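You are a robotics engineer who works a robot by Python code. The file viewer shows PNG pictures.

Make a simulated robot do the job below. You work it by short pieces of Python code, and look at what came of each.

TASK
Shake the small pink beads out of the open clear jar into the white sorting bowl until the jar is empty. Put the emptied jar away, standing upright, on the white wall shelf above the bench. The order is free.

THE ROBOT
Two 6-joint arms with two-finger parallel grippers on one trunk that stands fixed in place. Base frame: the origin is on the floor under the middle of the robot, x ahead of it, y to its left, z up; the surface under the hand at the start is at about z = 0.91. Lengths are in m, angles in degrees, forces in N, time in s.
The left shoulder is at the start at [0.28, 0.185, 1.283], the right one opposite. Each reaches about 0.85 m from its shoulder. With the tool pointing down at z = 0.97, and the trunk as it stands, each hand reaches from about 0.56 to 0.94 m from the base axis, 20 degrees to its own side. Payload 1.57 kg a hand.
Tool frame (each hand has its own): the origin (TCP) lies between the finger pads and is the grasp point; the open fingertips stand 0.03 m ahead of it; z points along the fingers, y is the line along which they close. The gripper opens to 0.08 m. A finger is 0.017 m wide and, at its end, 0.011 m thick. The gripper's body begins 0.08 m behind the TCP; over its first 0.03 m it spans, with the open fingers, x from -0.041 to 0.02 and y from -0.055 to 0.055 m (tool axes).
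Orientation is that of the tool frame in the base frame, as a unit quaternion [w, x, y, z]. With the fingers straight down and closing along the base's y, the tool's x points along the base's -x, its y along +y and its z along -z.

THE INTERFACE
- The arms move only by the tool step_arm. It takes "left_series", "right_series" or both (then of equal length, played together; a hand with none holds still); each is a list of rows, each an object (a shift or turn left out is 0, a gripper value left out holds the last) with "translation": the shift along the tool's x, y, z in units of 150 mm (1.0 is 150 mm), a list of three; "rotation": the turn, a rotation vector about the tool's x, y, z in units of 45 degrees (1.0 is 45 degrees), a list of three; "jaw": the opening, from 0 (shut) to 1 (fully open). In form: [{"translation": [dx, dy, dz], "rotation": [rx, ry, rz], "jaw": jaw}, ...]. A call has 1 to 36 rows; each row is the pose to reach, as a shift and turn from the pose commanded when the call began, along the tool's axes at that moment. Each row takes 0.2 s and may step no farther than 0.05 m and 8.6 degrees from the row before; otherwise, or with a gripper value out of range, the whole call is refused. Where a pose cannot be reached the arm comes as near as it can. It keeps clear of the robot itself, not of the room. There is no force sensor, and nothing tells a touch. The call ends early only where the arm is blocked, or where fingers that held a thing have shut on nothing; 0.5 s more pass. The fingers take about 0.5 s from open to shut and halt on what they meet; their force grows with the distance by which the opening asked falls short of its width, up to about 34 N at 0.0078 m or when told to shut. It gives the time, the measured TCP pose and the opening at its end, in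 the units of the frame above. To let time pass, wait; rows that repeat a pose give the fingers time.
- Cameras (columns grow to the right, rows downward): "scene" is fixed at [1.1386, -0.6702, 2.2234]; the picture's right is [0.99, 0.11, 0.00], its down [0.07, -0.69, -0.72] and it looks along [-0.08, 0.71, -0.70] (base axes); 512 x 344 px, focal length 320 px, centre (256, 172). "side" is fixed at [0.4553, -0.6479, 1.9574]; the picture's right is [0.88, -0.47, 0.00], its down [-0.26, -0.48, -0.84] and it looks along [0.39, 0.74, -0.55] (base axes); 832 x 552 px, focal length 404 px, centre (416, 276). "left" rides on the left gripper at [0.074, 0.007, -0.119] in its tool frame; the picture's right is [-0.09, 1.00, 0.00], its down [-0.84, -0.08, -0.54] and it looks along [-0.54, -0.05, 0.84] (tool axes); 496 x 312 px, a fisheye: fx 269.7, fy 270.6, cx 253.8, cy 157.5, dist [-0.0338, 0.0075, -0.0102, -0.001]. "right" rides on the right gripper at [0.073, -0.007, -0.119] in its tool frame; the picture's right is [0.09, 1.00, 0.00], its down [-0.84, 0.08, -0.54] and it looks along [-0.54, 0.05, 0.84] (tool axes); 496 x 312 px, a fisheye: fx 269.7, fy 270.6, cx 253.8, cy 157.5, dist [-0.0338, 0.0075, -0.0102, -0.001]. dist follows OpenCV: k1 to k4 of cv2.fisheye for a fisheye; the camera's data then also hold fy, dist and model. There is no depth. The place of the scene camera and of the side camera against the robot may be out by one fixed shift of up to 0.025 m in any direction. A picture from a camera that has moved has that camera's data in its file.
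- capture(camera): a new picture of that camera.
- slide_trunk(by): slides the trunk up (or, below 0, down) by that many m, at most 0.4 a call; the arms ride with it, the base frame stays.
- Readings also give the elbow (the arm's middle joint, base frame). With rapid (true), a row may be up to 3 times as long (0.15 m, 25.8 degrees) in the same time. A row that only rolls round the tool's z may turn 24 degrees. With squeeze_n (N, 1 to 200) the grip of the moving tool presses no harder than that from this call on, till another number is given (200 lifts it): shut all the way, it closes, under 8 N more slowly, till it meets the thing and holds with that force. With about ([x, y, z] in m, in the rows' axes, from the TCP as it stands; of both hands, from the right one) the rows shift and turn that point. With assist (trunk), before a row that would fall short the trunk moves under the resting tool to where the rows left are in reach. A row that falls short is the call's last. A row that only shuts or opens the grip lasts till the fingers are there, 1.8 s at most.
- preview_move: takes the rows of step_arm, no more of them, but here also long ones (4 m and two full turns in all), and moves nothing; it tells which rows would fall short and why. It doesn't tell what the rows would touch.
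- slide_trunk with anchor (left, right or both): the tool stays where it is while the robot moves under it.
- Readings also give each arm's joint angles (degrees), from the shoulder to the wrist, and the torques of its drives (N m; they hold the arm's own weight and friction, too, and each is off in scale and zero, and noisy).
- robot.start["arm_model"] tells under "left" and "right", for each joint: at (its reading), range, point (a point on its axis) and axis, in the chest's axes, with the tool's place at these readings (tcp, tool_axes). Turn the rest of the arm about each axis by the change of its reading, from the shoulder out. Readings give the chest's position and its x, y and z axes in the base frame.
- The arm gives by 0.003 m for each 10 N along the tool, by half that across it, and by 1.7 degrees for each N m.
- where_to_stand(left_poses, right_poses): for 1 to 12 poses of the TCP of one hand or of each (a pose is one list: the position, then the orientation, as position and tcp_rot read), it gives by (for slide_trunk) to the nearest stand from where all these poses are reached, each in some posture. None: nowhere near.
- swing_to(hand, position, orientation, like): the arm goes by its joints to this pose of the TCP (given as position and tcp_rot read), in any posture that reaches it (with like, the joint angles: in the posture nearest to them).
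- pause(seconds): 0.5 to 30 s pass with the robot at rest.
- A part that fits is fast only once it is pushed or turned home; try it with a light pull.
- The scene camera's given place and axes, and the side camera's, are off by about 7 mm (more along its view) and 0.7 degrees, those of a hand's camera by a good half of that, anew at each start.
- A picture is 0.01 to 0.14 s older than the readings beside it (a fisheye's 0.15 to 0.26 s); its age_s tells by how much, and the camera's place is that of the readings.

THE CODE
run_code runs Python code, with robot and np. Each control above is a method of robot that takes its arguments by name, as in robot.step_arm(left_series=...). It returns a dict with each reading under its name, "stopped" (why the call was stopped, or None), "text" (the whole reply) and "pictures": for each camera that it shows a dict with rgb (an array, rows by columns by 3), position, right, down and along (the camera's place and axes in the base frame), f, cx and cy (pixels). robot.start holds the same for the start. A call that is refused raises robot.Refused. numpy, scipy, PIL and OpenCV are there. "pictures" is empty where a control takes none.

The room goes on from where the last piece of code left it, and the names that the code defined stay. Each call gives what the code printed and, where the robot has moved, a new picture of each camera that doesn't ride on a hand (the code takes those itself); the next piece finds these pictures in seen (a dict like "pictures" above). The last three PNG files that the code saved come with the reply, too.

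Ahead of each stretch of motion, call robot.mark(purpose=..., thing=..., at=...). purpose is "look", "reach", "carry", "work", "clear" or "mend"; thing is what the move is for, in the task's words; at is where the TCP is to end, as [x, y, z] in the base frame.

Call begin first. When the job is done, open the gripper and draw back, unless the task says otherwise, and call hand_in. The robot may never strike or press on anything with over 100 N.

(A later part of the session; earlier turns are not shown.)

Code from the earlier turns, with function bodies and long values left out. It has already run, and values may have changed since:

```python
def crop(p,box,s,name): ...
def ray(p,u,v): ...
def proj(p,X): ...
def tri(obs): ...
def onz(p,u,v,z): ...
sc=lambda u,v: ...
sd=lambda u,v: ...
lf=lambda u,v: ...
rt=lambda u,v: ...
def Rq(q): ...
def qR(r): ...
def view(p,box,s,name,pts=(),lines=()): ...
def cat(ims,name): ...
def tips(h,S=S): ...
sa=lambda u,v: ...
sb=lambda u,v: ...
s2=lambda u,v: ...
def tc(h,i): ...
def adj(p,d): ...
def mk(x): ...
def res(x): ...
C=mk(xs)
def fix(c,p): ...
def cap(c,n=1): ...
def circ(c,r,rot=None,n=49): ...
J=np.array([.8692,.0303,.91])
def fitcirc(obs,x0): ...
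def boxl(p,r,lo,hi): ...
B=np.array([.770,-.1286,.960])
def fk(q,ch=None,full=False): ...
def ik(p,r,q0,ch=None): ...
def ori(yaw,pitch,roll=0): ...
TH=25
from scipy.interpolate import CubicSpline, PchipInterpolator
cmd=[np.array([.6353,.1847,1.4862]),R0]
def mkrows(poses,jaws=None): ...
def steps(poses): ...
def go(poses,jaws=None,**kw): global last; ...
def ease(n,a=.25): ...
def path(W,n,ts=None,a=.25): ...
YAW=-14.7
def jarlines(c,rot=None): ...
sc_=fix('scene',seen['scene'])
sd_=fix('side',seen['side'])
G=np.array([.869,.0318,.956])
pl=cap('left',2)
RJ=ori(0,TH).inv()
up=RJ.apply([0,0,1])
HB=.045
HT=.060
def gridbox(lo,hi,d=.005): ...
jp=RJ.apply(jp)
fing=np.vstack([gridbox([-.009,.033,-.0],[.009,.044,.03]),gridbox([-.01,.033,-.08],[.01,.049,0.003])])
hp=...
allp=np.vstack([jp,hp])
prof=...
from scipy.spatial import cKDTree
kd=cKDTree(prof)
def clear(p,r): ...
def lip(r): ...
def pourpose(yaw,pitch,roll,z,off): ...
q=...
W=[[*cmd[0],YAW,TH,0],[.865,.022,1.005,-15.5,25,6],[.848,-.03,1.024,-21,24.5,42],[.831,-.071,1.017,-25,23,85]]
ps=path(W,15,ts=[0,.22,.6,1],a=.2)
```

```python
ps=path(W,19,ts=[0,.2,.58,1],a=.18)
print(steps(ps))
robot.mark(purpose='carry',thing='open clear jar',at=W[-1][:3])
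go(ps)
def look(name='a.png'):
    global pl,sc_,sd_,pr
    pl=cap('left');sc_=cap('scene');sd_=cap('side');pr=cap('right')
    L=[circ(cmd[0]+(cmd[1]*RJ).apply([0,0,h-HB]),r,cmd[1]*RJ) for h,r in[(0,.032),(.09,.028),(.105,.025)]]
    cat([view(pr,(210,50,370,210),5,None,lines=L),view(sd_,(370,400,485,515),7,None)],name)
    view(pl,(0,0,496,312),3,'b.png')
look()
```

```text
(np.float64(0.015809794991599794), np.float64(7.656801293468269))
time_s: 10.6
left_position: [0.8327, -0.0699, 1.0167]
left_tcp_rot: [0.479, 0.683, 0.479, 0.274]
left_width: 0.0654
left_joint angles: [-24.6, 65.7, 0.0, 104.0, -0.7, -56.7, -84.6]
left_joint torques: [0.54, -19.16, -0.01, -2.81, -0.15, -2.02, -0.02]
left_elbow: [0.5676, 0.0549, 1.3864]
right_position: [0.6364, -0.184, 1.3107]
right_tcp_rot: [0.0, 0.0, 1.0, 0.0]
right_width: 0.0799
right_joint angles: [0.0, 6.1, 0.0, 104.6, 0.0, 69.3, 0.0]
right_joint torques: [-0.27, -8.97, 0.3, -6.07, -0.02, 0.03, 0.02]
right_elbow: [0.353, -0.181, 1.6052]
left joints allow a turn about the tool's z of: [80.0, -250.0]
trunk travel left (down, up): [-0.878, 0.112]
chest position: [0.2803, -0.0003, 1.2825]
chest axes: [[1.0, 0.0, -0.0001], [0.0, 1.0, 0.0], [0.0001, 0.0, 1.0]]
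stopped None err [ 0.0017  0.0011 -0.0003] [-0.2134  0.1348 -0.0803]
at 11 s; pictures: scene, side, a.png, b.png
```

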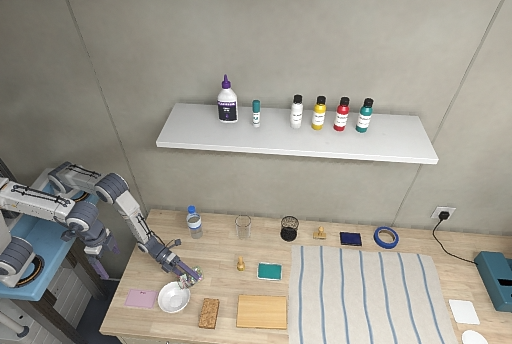

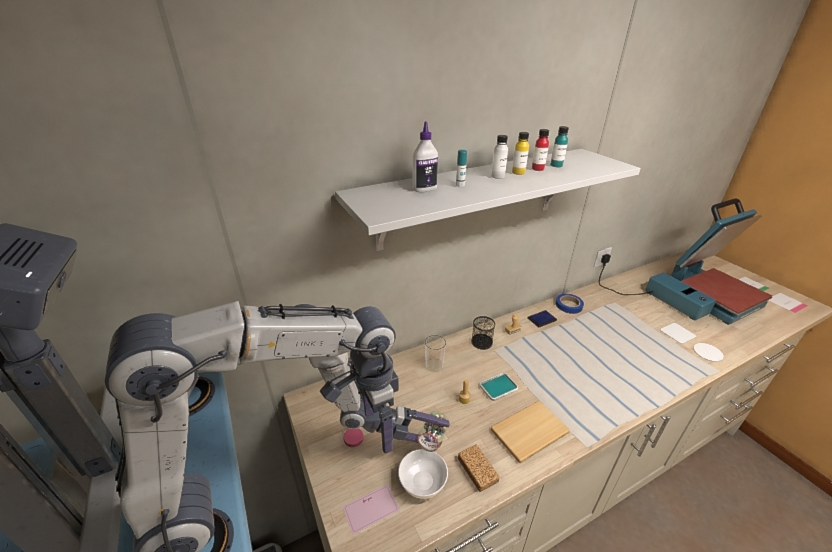

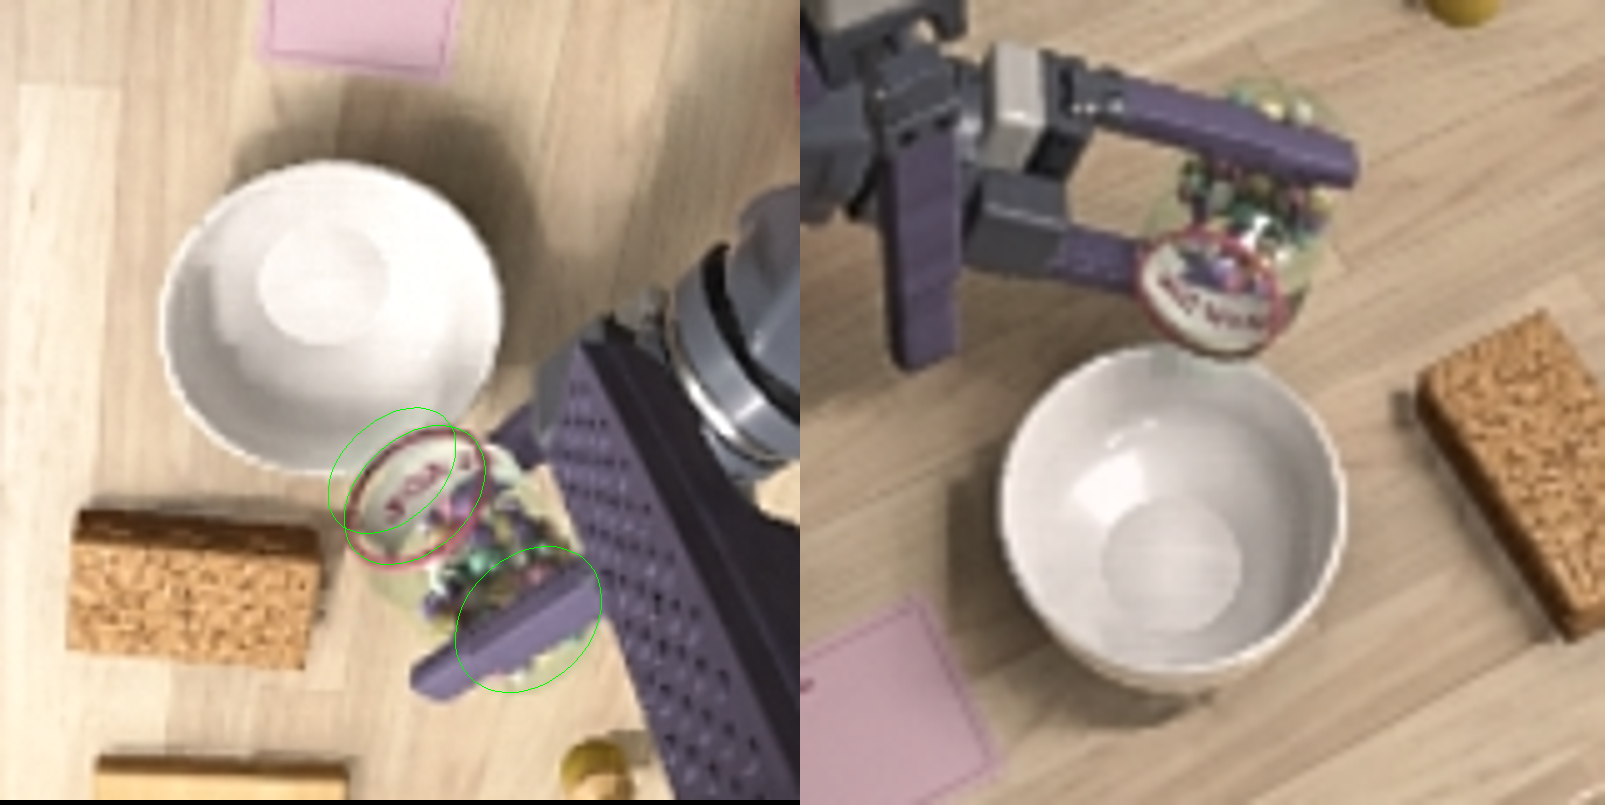

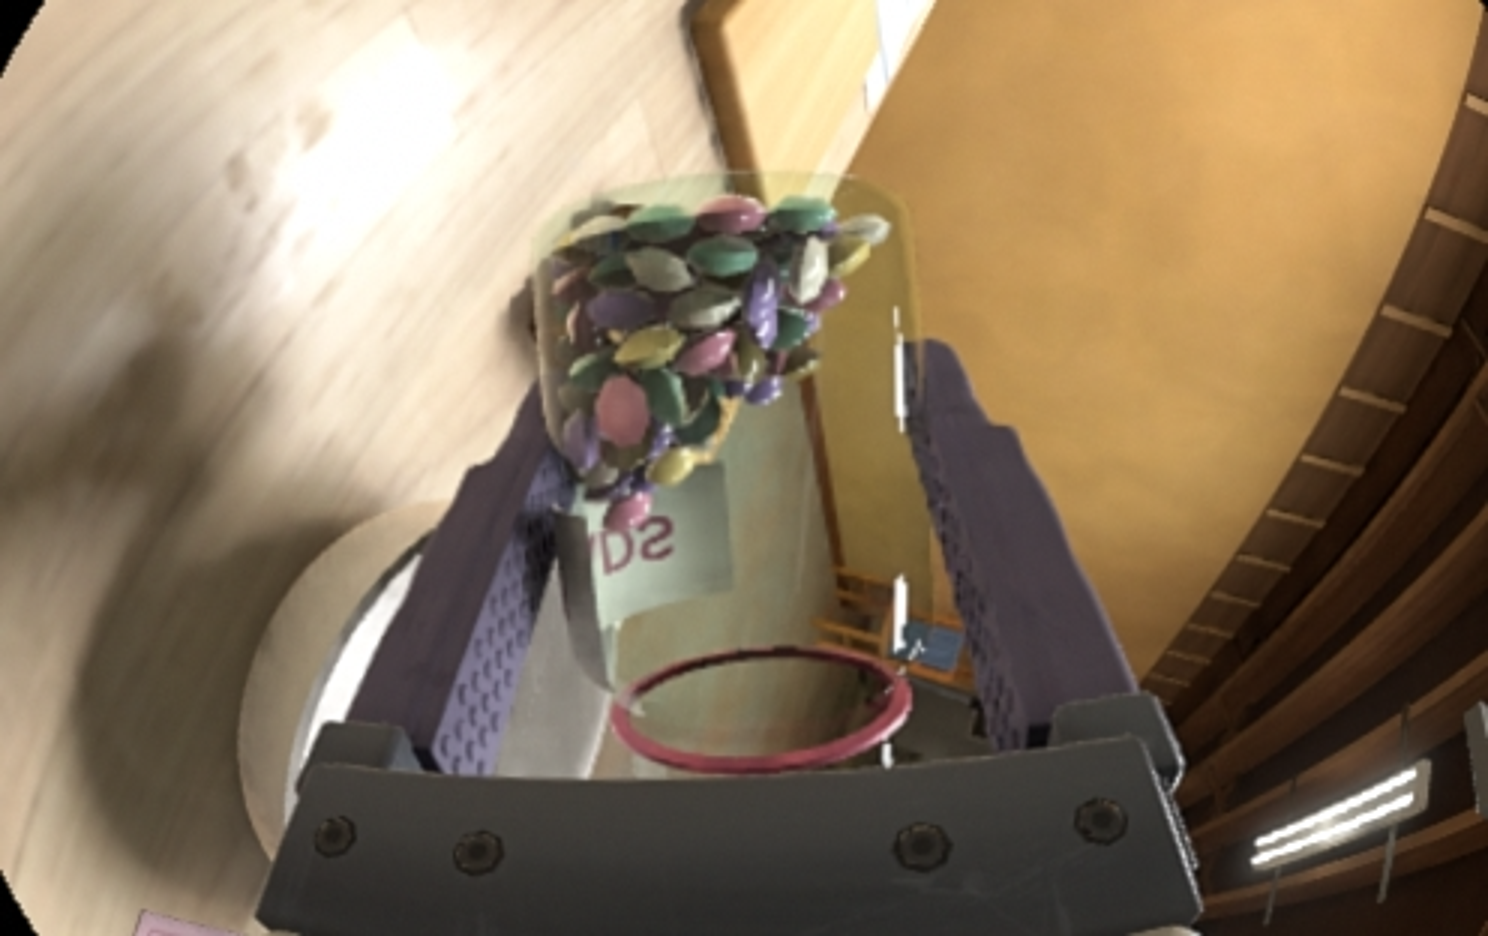

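```python
K=np.array([[-25,23,85,1.009,.02],[-25.5,21,100,.989,.018],[-26,18,110,.974,.017],[-27,14,120,.967,.016],[-28,10,130,.965,.016],[-29,7,140,.965,.016],[-30,4,150,.965,.016],[-31,0,163,.965,.018]])
KI=PchipInterpolator(K[:,2],K)
pp=lambda roll:pourpose(*KI(roll))
rolls=PchipInterpolator([0,1,6,12,28],[85,87,101,111,130])(np.arange(1,29))
ps=[pp(r) for r in rolls]
print(steps(ps),min(clear(*p)[0] for p in ps))
robot.mark(purpose='work',thing='small pink beads',at=ps[-1][0].tolist())
go(ps);look()
```

```text
(np.float64(0.002389760314296531), np.float64(3.1801679330452606)) 0.006702081448810529
time_s: 17.2
left_position: [0.8199, -0.1036, 1.0149]
left_tcp_rot: [0.404, 0.753, 0.147, 0.498]
left_width: 0.0654
left_joint angles: [-28.2, 73.7, 0.0, 100.2, 0.2, -73.7, -129.9]
left_joint torques: [0.53, -20.3, -0.04, -2.22, -0.15, -2.2, -0.01]
left_elbow: [0.5678, 0.0308, 1.3397]
right_position: [0.6364, -0.184, 1.3106]
right_tcp_rot: [0.0, 0.0, 1.0, 0.0]
right_width: 0.0799
right_joint angles: [0.0, 6.1, 0.0, 104.6, 0.0, 69.3, 0.0]
right_joint torques: [-0.21, -8.99, 0.31, -6.0, -0.02, 0.02, 0.02]
right_elbow: [0.353, -0.181, 1.6052]
left joints allow a turn about the tool's z of: [40.0, -300.0]
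trunk travel left (down, up): [-0.878, 0.112]
chest position: [0.2803, -0.0004, 1.2825]
chest axes: [[1.0, 0.0, -0.0002], [0.0, 1.0, 0.0], [0.0002, 0.0, 1.0]]
stopped None err [-0.0011  0.0009 -0.    ] [0.0191 0.2389 0.0128]
at 18 s; pictures: scene, side, a.png, b.png
```

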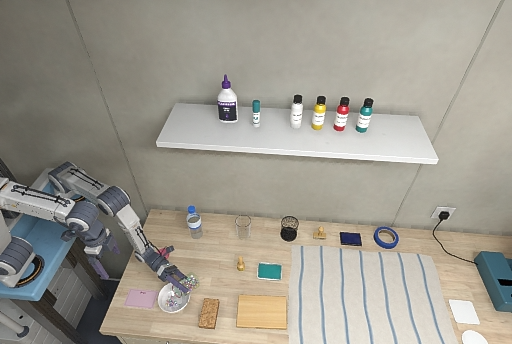

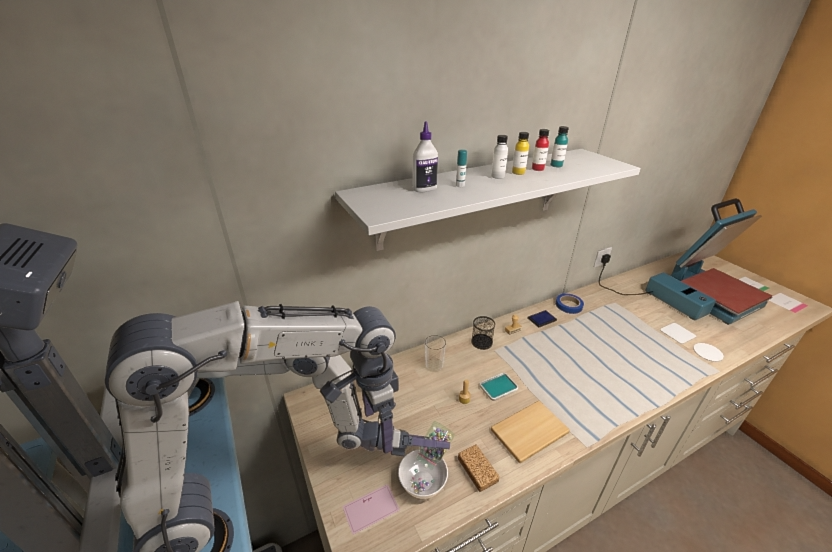

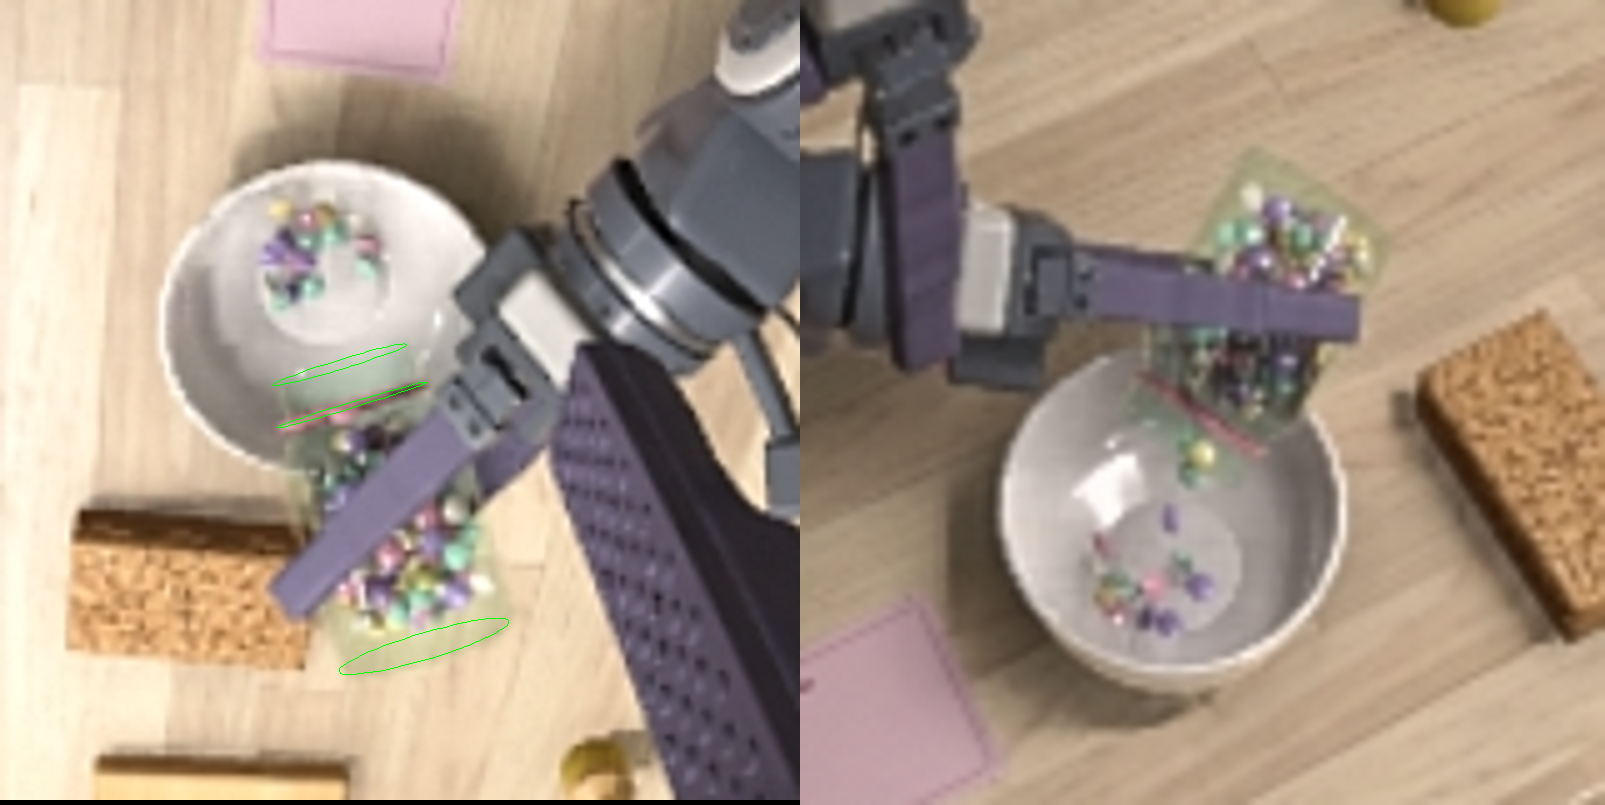

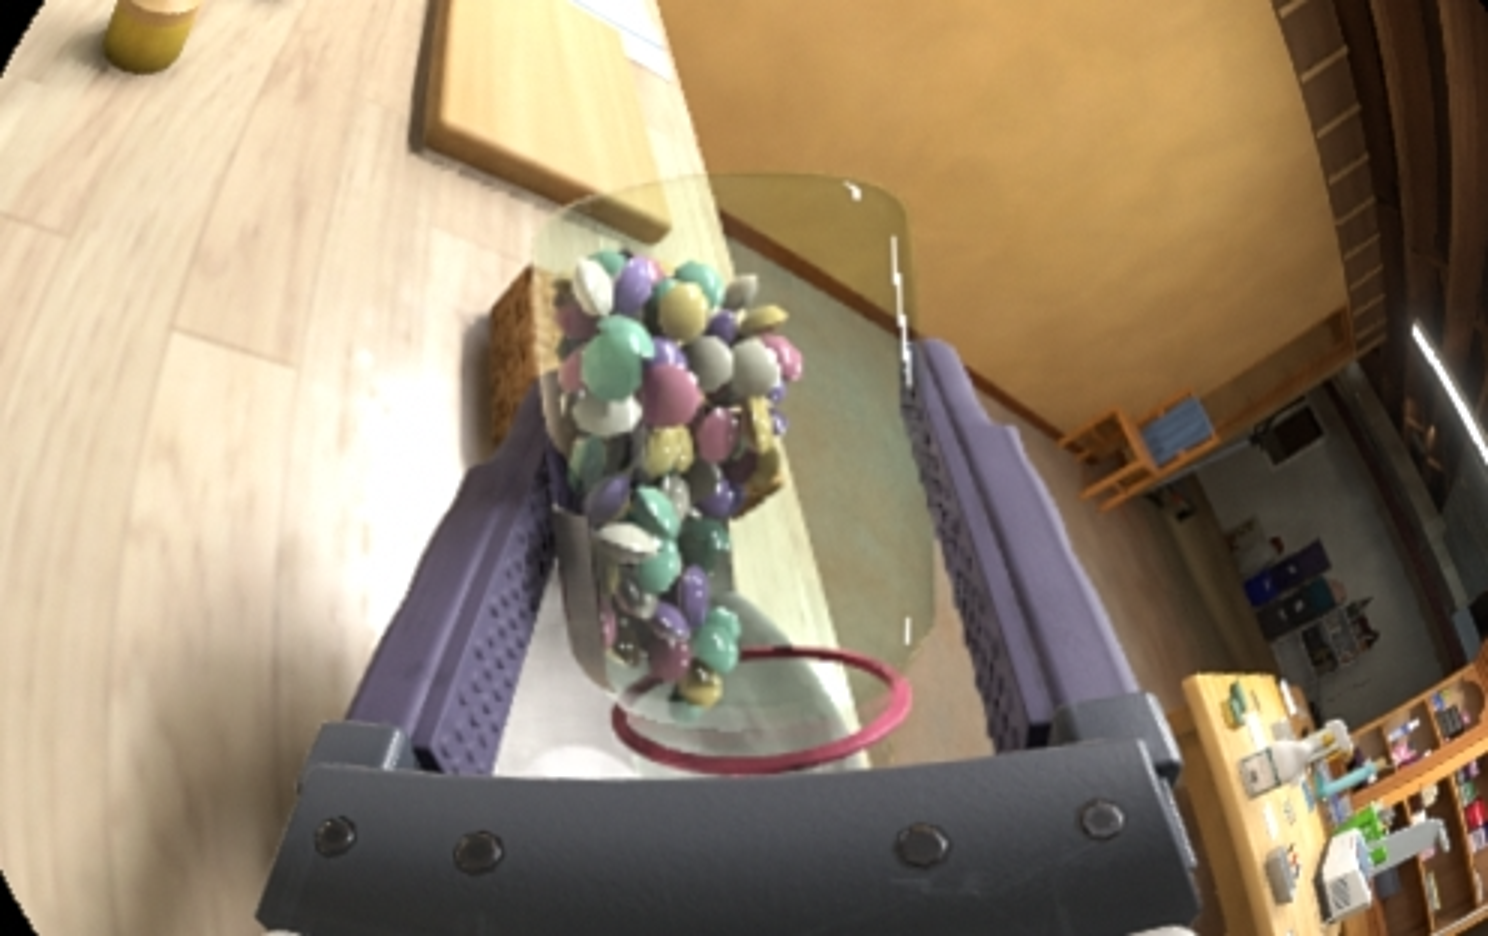

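```python
rolls=PchipInterpolator([0,18,30],[130,147,163])(np.arange(1,31))
ps=[]
for i,rl in enumerate(rolls):
    p,r=pp(rl);a=r.apply(up);d=-a*.5+np.array([0,0,.6]);d/=np.linalg.norm(d)
    ps.append((p+(d*.009 if i%2==0 else 0),r))
print(steps(ps),min(clear(*p)[0] for p in ps),min(clear(*p)[1] for p in ps));print(robot.preview_move(left_series=mkrows(ps))['text'])
robot.mark(purpose='work',thing='small pink beads',at=ps[-1][0].tolist())
go(ps);look()
```

```text
(np.float64(0.009215975556992198), np.float64(1.5540393789216045)) 0.010433637404997583 0.05174469922785507
every row is in reach
time_s: 25.4
left_position: [0.7984, -0.1283, 1.0277]
left_tcp_rot: [0.287, 0.702, -0.086, 0.646]
left_width: 0.0646
left_joint angles: [-31.2, 77.8, 0.0, 98.9, 0.2, -86.8, -163.0]
left_joint torques: [0.03, -18.82, -0.03, -2.24, 0.01, -1.96, -0.01]
left_elbow: [0.5608, 0.0146, 1.3183]
right_position: [0.6364, -0.184, 1.3106]
right_tcp_rot: [0.0, 0.0, 1.0, 0.0]
right_width: 0.0799
right_joint angles: [0.0, 6.1, 0.0, 104.6, 0.0, 69.3, 0.0]
right_joint torques: [-0.17, -9.01, 0.31, -6.0, -0.03, 0.03, 0.02]
right_elbow: [0.353, -0.181, 1.6052]
left joints allow a turn about the tool's z of: [10.0, -330.0]
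trunk travel left (down, up): [-0.878, 0.112]
chest position: [0.2803, -0.0003, 1.2825]
chest axes: [[1.0, 0.0, -0.0002], [0.0, 1.0, 0.0], [0.0002, 0.0, 1.0]]
stopped None err [ 0.0004 -0.0002 -0.0008] [0.041  0.0098 0.0614]
at 25 s; pictures: scene, side, a.png, b.png
```

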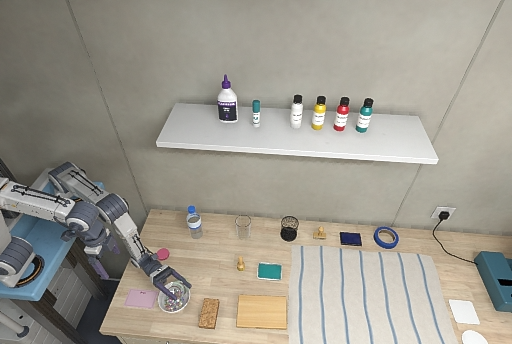

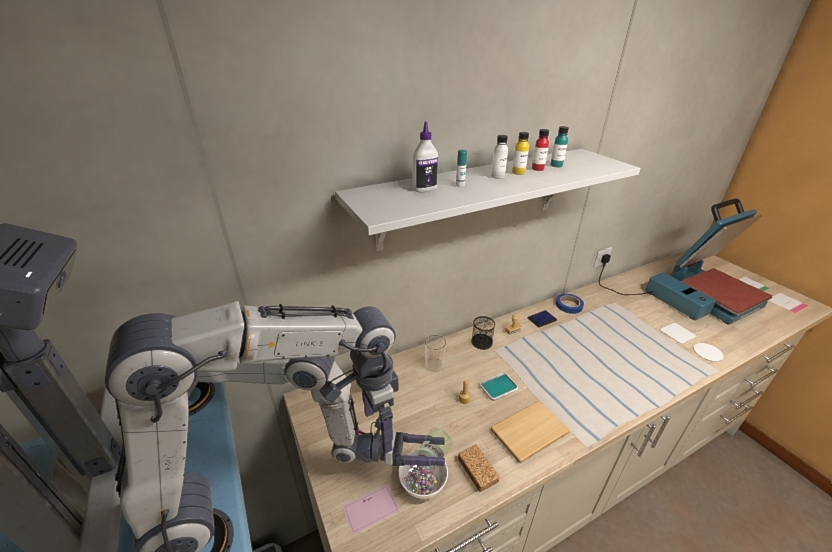

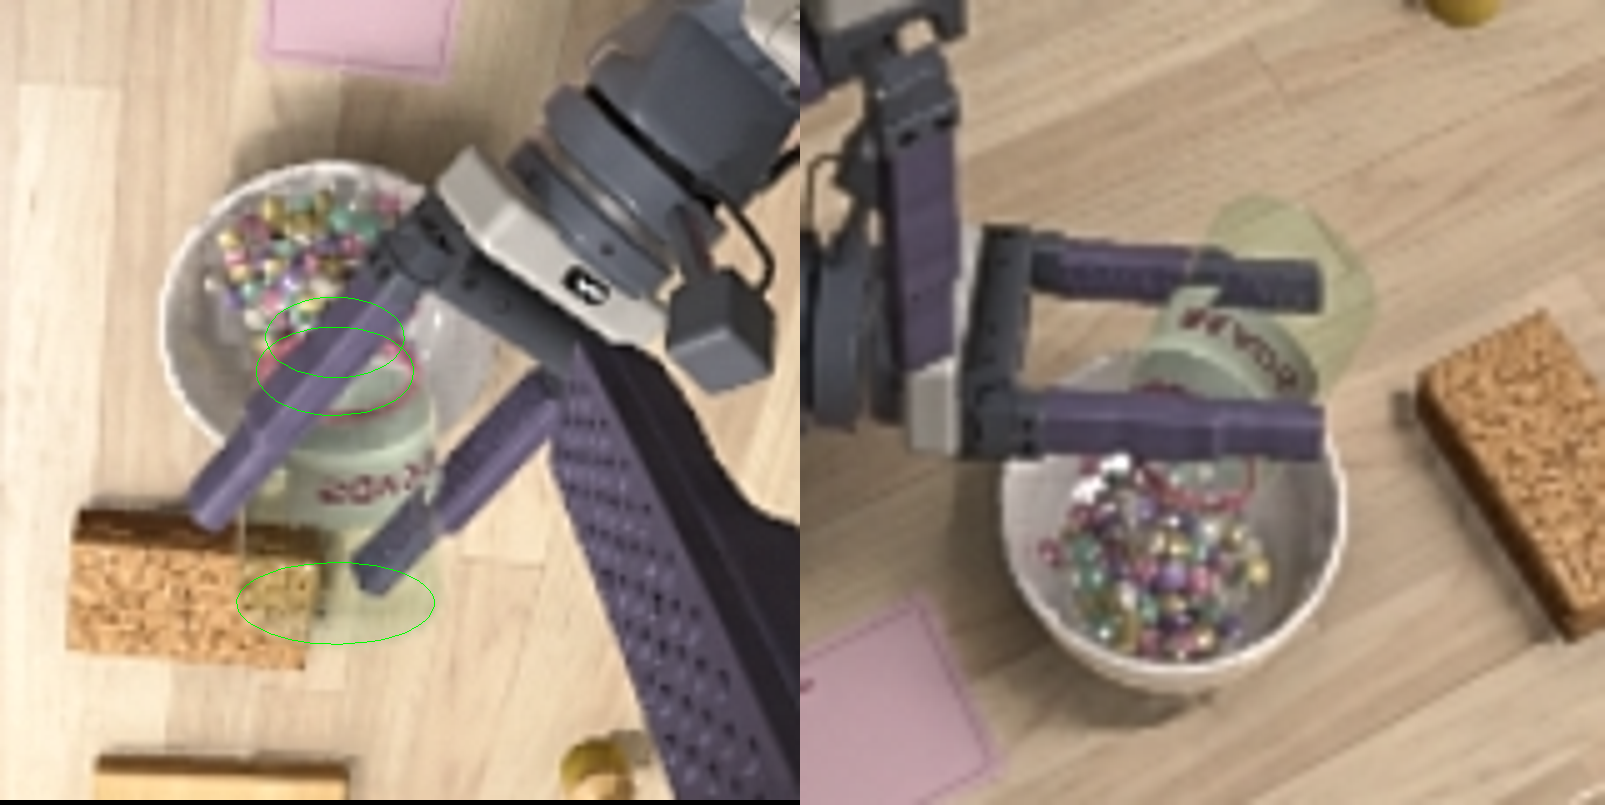

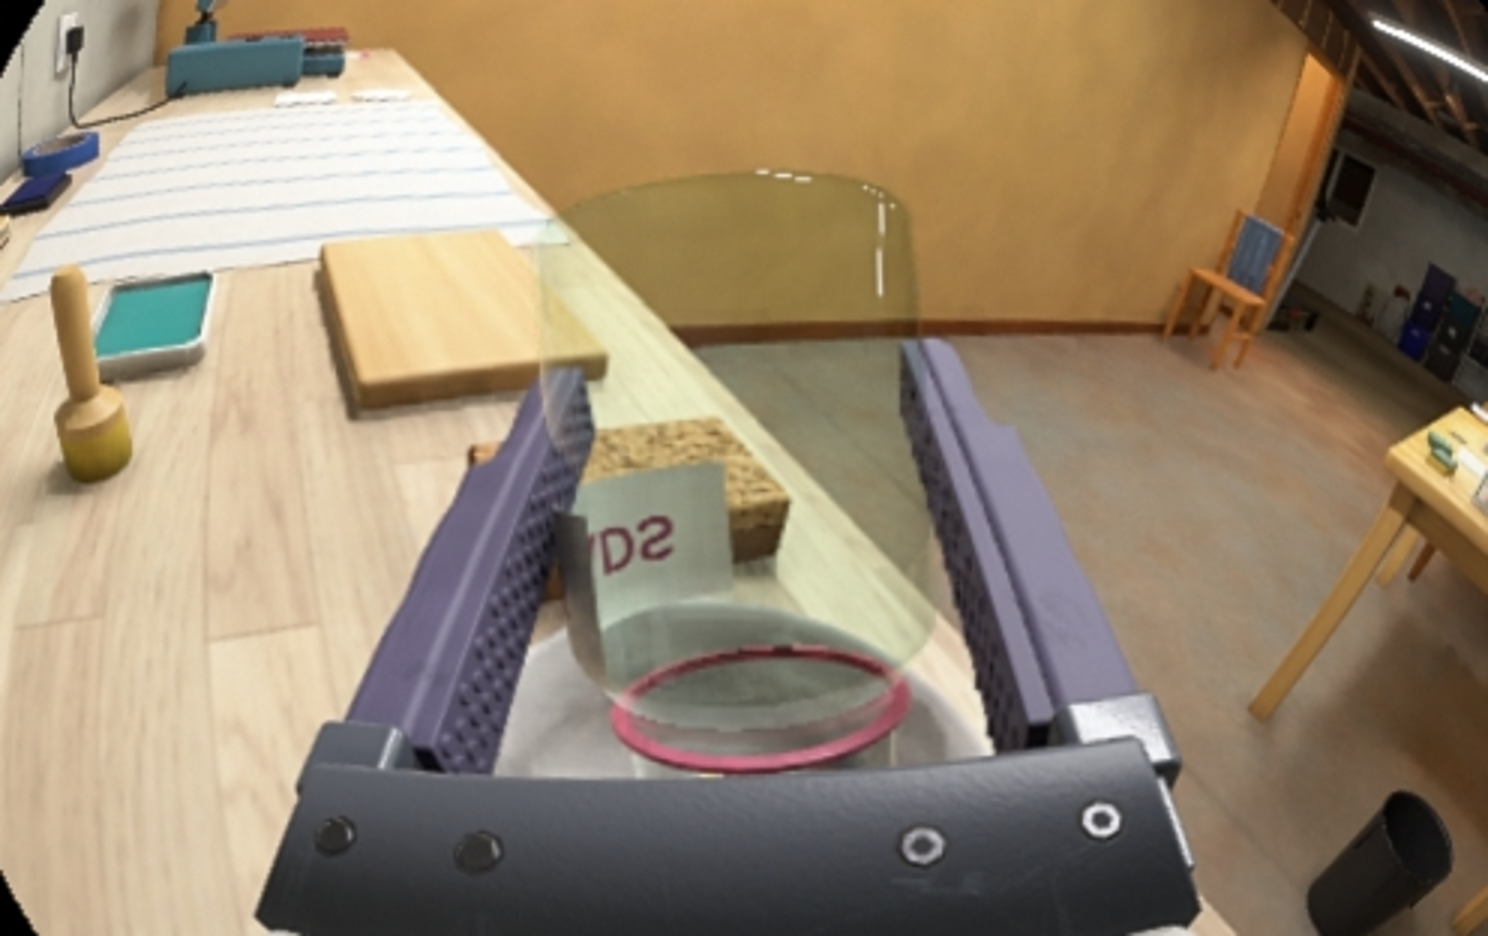

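```python
PL=np.array([.84,.21,1.5665+HB])
def polar(p): return np.hypot(p[0]-.28,p[1]-.1847),np.degrees(np.arctan2(p[1]-.1847,p[0]-.28))
r0,y0=polar(cmd[0]);r1,y1=polar(PL);print(r0,y0,r1,y1)
N=34
I=lambda t,v:PchipInterpolator(t,v)(np.arange(1,N+1))
rad=I([0,3,14,N],[r0,r0-.002,.57,r1]);yw=I([0,3,12,22,25,31,N],[y0,y0+.3,-21,-19,-16,y1-1,y1])
zz=I([0,1,4,12,21,25,29,N],[cmd[0][2],1.035,1.09,1.33,1.62,1.665,1.662,PL[2]+.02])
pt=I([0,3,16,N],[0,1,25,25]);rl=I([0,2,5,22,25,N],[163,161,143,16,0,0])
ps=[(np.array([.28+a*np.cos(np.radians(b)),.1847+a*np.sin(np.radians(b)),z]),ori(b,c,d)) for a,b,z,c,d in zip(rad,yw,zz,pt,rl)]
def dbox(X,lo,hi): return np.linalg.norm(np.maximum(0,np.maximum(lo-X,X-hi)),axis=1).min()
q=np.array(last['left_joint angles'])
for p,r in ps:
    q,e=ik(p,r,q);X=p+r.apply(allp)
    print(p,q.round(),round(e,4),'bowl %.3f shelf %.3f rhand %.3f'%(clear(p,r)[0],dbox(X,np.array([.752,.108,1.54]),np.array([1.6,.35,1.567])),dbox(X,np.array([.52,-.245,1.28]),np.array([.685,-.125,1.6]))))
print(steps(ps));print(robot.preview_move(left_series=mkrows(ps))['text'])
```

```text
0.6050931517510002 -31.124102657663798 0.5605712175986205 2.586782460782783
[ 0.7979 -0.1275  1.035 ] [ -31.   77.    0.  100.    0.  -87. -162.] 0.0 bowl 0.024 shelf 0.439 rhand 0.162
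[ 0.7979 -0.1261  1.0483] [ -31.   74.   -0.  102.    0.  -86. -161.] 0.0 bowl 0.036 shelf 0.426 rhand 0.151
[ 0.7979 -0.1243  1.068 ] [ -31.   70.   -0.  105.    0.  -85. -157.] 0.0 bowl 0.052 shelf 0.405 rhand 0.138
[ 0.7989 -0.1197  1.09  ] [ -30.   66.    0.  109.    0.  -83. -150.] 0.0 bowl 0.071 shelf 0.380 rhand 0.132
[ 0.8014 -0.1104  1.1137] [ -30.   61.   -0.  112.    0.  -80. -143.] 0.0 bowl 0.094 shelf 0.352 rhand 0.118
[ 0.8048 -0.0978  1.1406] [ -28.   55.    0.  116.    0.  -75. -136.] 0.0 bowl 0.123 shelf 0.321 rhand 0.096
[ 0.8084 -0.083   1.1698] [ -27.   48.   -0.  119.    0.  -70. -129.] 0.0 bowl 0.155 shelf 0.288 rhand 0.080
[ 0.8117 -0.0673  1.2009] [ -25.   41.   -0.  121.    0.  -62. -122.] 0.0 bowl 0.191 shelf 0.255 rhand 0.057
[ 0.8143 -0.052   1.2331] [ -24.   34.    0.  122.    0.  -54. -114.] 0.0 bowl 0.227 shelf 0.223 rhand 0.059
[ 0.8159 -0.0384  1.2658] [ -23.   28.   -0.  122.    0.  -44. -107.] 0.0 bowl 0.259 shelf 0.193 rhand 0.075
[ 0.8164 -0.0276  1.2983] [-22.  22.   0. 120.   0. -34. -99.] 0.0 bowl 0.290 shelf 0.166 rhand 0.090
[ 0.8157 -0.0209  1.33  ] [-21.  17.   0. 118.   0. -25. -91.] 0.0 bowl 0.322 shelf 0.143 rhand 0.102
[ 0.8145 -0.0173  1.3629] [-21.  13.   0. 114.   0. -15. -83.] 0.0 bowl 0.355 shelf 0.113 rhand 0.099
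[ 0.814  -0.0147  1.3987] [-21.  10.   0. 109.   0.  -6. -75.] 0.0 bowl 0.390 shelf 0.082 rhand 0.095
[ 0.8138 -0.0128  1.4361] [-20.   8.   0. 103.  -1.   3. -66.] 0.0 bowl 0.427 shelf 0.058 rhand 0.090
[ 0.8135 -0.0112  1.4738] [-20.   7.   0.  97.  -0.  11. -58.] 0.0 bowl 0.465 shelf 0.043 rhand 0.087
[ 0.8131 -0.0098  1.5103] [-20.   6.  -0.  91.  -0.  18. -51.] 0.0 bowl 0.500 shelf 0.028 rhand 0.086
[ 0.8129 -0.0084  1.5446] [-20.   6.   0.  84.  -0.  25. -43.] 0.0 bowl 0.533 shelf 0.030 rhand 0.085
[ 0.8127 -0.0068  1.5751] [-20.   7.   0.  77.  -0.  31. -36.] 0.0 bowl 0.562 shelf 0.037 rhand 0.087
[ 0.8127 -0.0048  1.6007] [-20.   8.   0.  70.  -0.  37. -29.] 0.0 bowl 0.588 shelf 0.046 rhand 0.099
[ 0.8129 -0.0023  1.62  ] [-19.  10.   0.  64.  -0.  41. -22.] 0.0 bowl 0.609 shelf 0.058 rhand 0.112
[0.8134 0.001  1.6359] [-19.  11.   0.  59.  -0.  45. -16.] 0.0 bowl 0.626 shelf 0.069 rhand 0.120
[0.8149 0.0071 1.6504] [-18.  13.   0.  53.  -0.  49.  -9.] 0.0 bowl 0.643 shelf 0.075 rhand 0.129
[0.8176 0.017  1.6609] [-17.  14.  -0.  49.  -0.  52.  -3.] 0.0 bowl 0.657 shelf 0.075 rhand 0.142
[0.8208 0.0296 1.665 ] [-16.  15.  -0.  47.  -0.  53.   0.] 0.0 bowl 0.664 shelf 0.069 rhand 0.154
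[0.826  0.0507 1.6648] [-14.  15.  -0.  47.  -0.  53.   0.] 0.0 bowl 0.666 shelf 0.058 rhand 0.170
[0.8326 0.083  1.6641] [-10.  15.  -0.  48.  -0.  53.   0.] 0.0 bowl 0.671 shelf 0.052 rhand 0.195
[0.8378 0.1206 1.6632] [-7. 14. -0. 48. -0. 52.  0.] 0.0 bowl 0.678 shelf 0.051 rhand 0.225
[0.8405 0.157  1.662 ] [-3. 14.  0. 49. -0. 52.  0.] 0.0 bowl 0.686 shelf 0.050 rhand 0.253
[0.841  0.1857 1.6594] [ 0. 14. -0. 50. -0. 51.  0.] 0.0 bowl 0.692 shelf 0.047 rhand 0.274
[0.8406 0.2002 1.6547] [ 2. 13.  0. 52. -0. 50.  0.] 0.0 bowl 0.692 shelf 0.043 rhand 0.284
[0.8403 0.2052 1.6481] [ 2. 12.  0. 55. -0. 48.  0.] 0.0 bowl 0.688 shelf 0.036 rhand 0.286
[0.8401 0.2087 1.6403] [ 2. 11. -0. 58. -0. 46.  0.] 0.0 bowl 0.682 shelf 0.028 rhand 0.287
[0.84   0.21   1.6315] [ 3. 10.  0. 62. -0. 43.  0.] 0.0 bowl 0.674 shelf 0.020 rhand 0.286
(np.float64(0.037937726127961716), np.float64(8.664507205407364))
every row is in reach
at 25 s; pictures: scene, side
```

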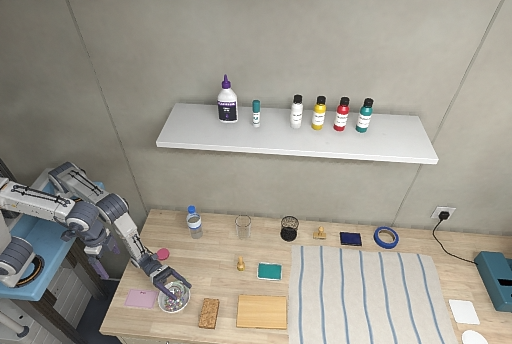

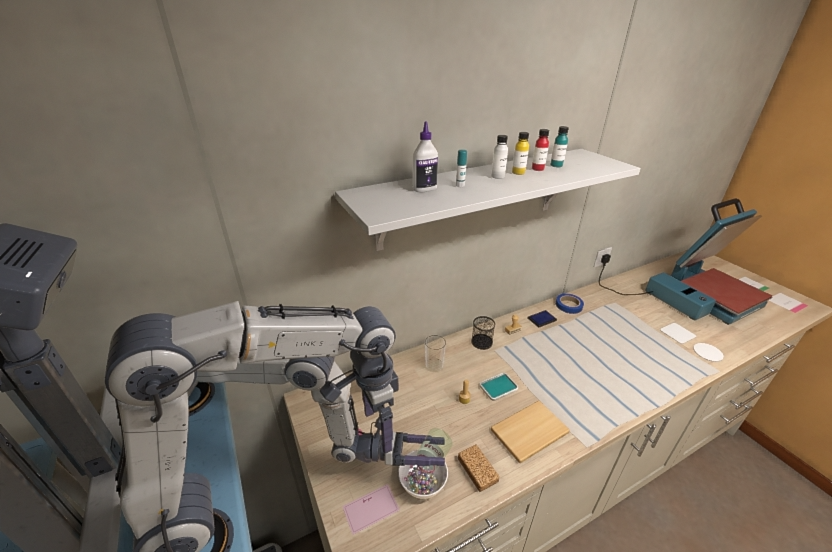

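```python
rad=I([0,3,15,22,N],[r0,r0-.002,.55,.548,r1]);yw=I([0,3,11,21,25,31,N],[y0,y0+.3,-23,-21.5,-17,y1-1.5,y1])
rl=I([0,2,5,23,26,N],[163,160,142,14,0,0])
ps=[(np.array([.28+a*np.cos(np.radians(b)),.1847+a*np.sin(np.radians(b)),z]),ori(b,c,d)) for a,b,z,c,d in zip(rad,yw,zz,pt,rl)]
cs=[dbox(p+r.apply(allp),np.array([.752,.108,1.54]),np.array([1.6,.35,1.567])) for p,r in ps]
cr=[dbox(p+r.apply(allp),np.array([.52,-.245,1.28]),np.array([.685,-.125,1.6])) for p,r in ps]
tx=robot.preview_move(left_series=mkrows(ps))['text']
print(np.round(cs,3),min(cr),steps(ps),tx)
assert min(cs[:28])>.04 and min(cr)>.04 and steps(ps)[1]<8.5 and 'every row' in tx
robot.mark(purpose='carry',thing='emptied jar',at=PL.tolist())
go(ps)
SH=np.array([[.7528,.111,1.5662],[.7521,.345,1.5662],[1.643,.339,1.5662],[1.6447,.1074,1.5662],[.7528,.111,1.5662]])
SHl=[np.linspace(SH[i],SH[i+1],40) for i in range(4)]
def look2():
    global pl,sc_,sd_
    pl=cap('left');sc_=cap('scene');sd_=cap('side')
    T={'left_position':cmd[0],'left_tcp_rot':qR(cmd[1]),'left_width':last['left_width']}
    L=[circ(cmd[0]+(cmd[1]*RJ).apply([0,0,h-HB]),r,cmd[1]*RJ) for h,r in[(0,.032),(.09,.028)]]+SHl+tips('left',T)
    cat([view(sc_,(140,65,240,165),8,None,lines=L),view(sd_,(325,130,440,245),7,None,lines=L)],'a.png')
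    view(pl,(0,0,496,312),3,None,lines=SHl).rotate(180).save('b.png')
look2()
```

```text
[0.439 0.426 0.405 0.38  0.352 0.322 0.289 0.256 0.225 0.195 0.168 0.145 0.122 0.093 0.072 0.055 0.045 0.048 0.055 0.064 0.074 0.082 0.082 0.08
 0.073 0.06  0.052 0.051 0.05  0.047 0.043 0.036 0.028 0.02 ] 0.05431900382036141 (np.float64(0.037651420702919595), np.float64(8.228541434887594)) every row is in reach
time_s: 32.6
left_position: [0.8393, 0.211, 1.6326]
left_tcp_rot: [0.538, -0.02, 0.843, 0.014]
left_width: 0.0646
left_joint angles: [2.7, 9.9, 0.0, 61.5, 0.1, 43.5, -0.2]
left_joint torques: [0.48, -12.05, -0.02, -4.56, 0.05, -1.79, 0.01]
left_elbow: [0.3707, 0.1886, 1.6019]
right_position: [0.6364, -0.1839, 1.3107]
right_tcp_rot: [0.0, 0.0, 1.0, 0.0]
right_width: 0.0799
right_joint angles: [0.0, 6.1, 0.0, 104.6, 0.0, 69.3, 0.0]
right_joint torques: [-0.15, -9.13, 0.21, -5.97, -0.02, 0.02, 0.02]
right_elbow: [0.353, -0.181, 1.6052]
left joints allow a turn about the tool's z of: [170.0, -170.0]
trunk travel left (down, up): [-0.878, 0.112]
chest position: [0.2802, -0.0003, 1.2825]
chest axes: [[1.0, 0.0, -0.0001], [0.0, 1.0, 0.0], [0.0001, 0.0, 1.0]]
stopped None err [-0.0007  0.001   0.0011] [ 0.1236 -0.089   0.2074]
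at 33 s; pictures: scene, side, a.png, b.png
```

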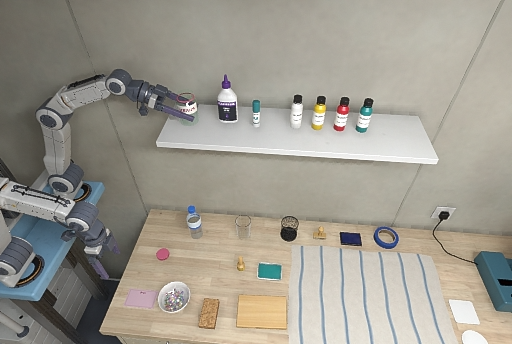

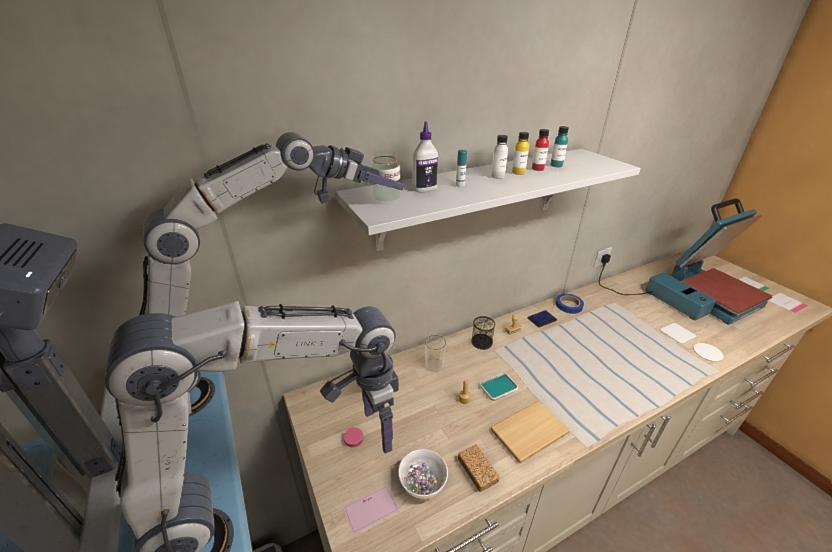

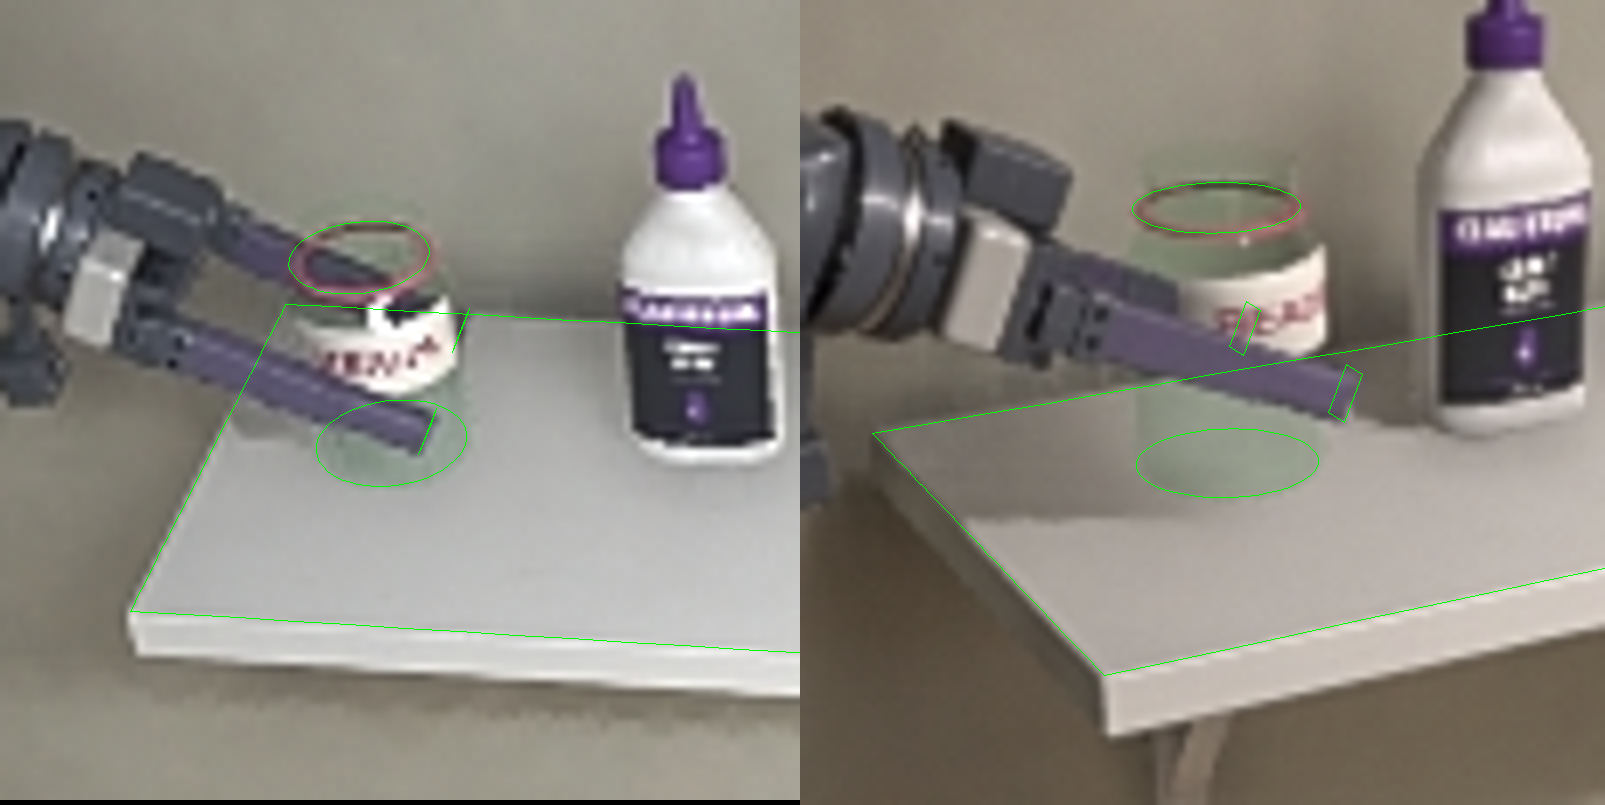

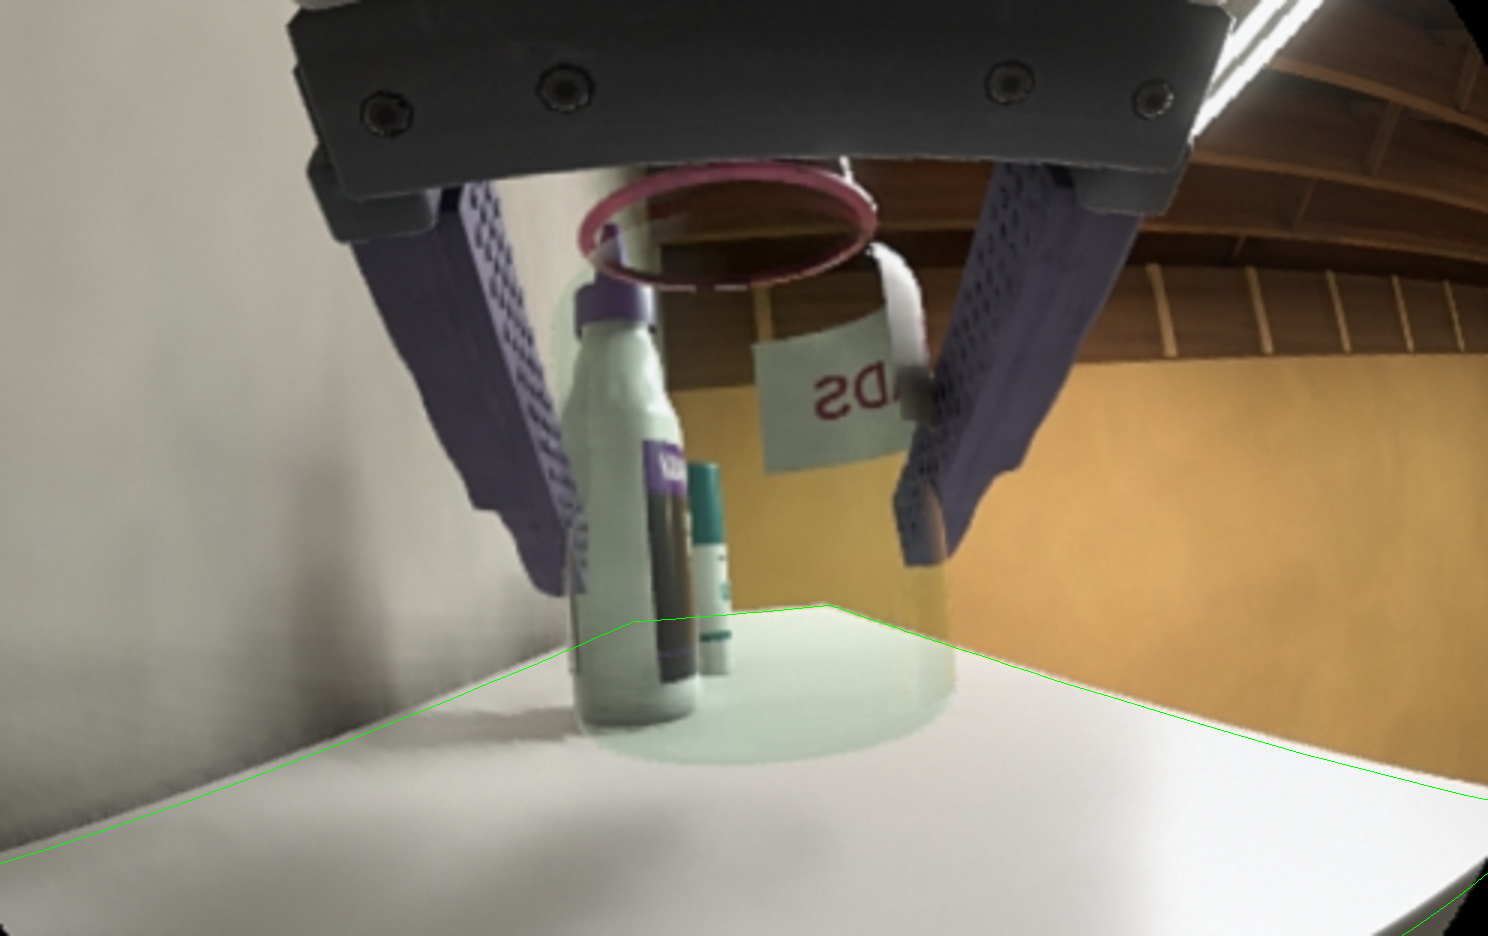

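```python
ps=path([[*cmd[0],y1,25,0],[*PL,y1,25,0]],5,a=.4)
robot.mark(purpose='carry',thing='emptied jar',at=PL.tolist())
go(ps);look2()
```

```text
time_s: 33.9
left_position: [0.8375, 0.2114, 1.6161]
left_tcp_rot: [0.541, -0.018, 0.841, 0.012]
left_width: 0.0646
left_joint angles: [2.7, 8.2, 0.0, 67.5, 0.1, 38.9, -0.2]
left_joint torques: [0.29, -7.61, 0.0, -2.61, 0.09, 0.83, -0.01]
left_elbow: [0.3626, 0.1907, 1.6045]
right_position: [0.6362, -0.184, 1.3108]
right_tcp_rot: [0.0, 0.0, 1.0, 0.0]
right_width: 0.0799
right_joint angles: [0.0, 6.1, 0.0, 104.6, 0.0, 69.3, 0.0]
right_joint torques: [-0.29, -8.81, 0.27, -5.8, -0.02, -0.06, 0.02]
right_elbow: [0.353, -0.181, 1.6052]
left joints allow a turn about the tool's z of: [170.0, -170.0]
trunk travel left (down, up): [-0.878, 0.112]
chest position: [0.28, -0.0003, 1.2828]
chest axes: [[1.0, 0.0, 0.0001], [0.0, 1.0, 0.0], [-0.0001, 0.0, 1.0]]
stopped None err [-0.0025  0.0014  0.0046] [ 0.0629 -0.5035 -0.1086]
at 34 s; pictures: scene, side, a.png, b.png
```

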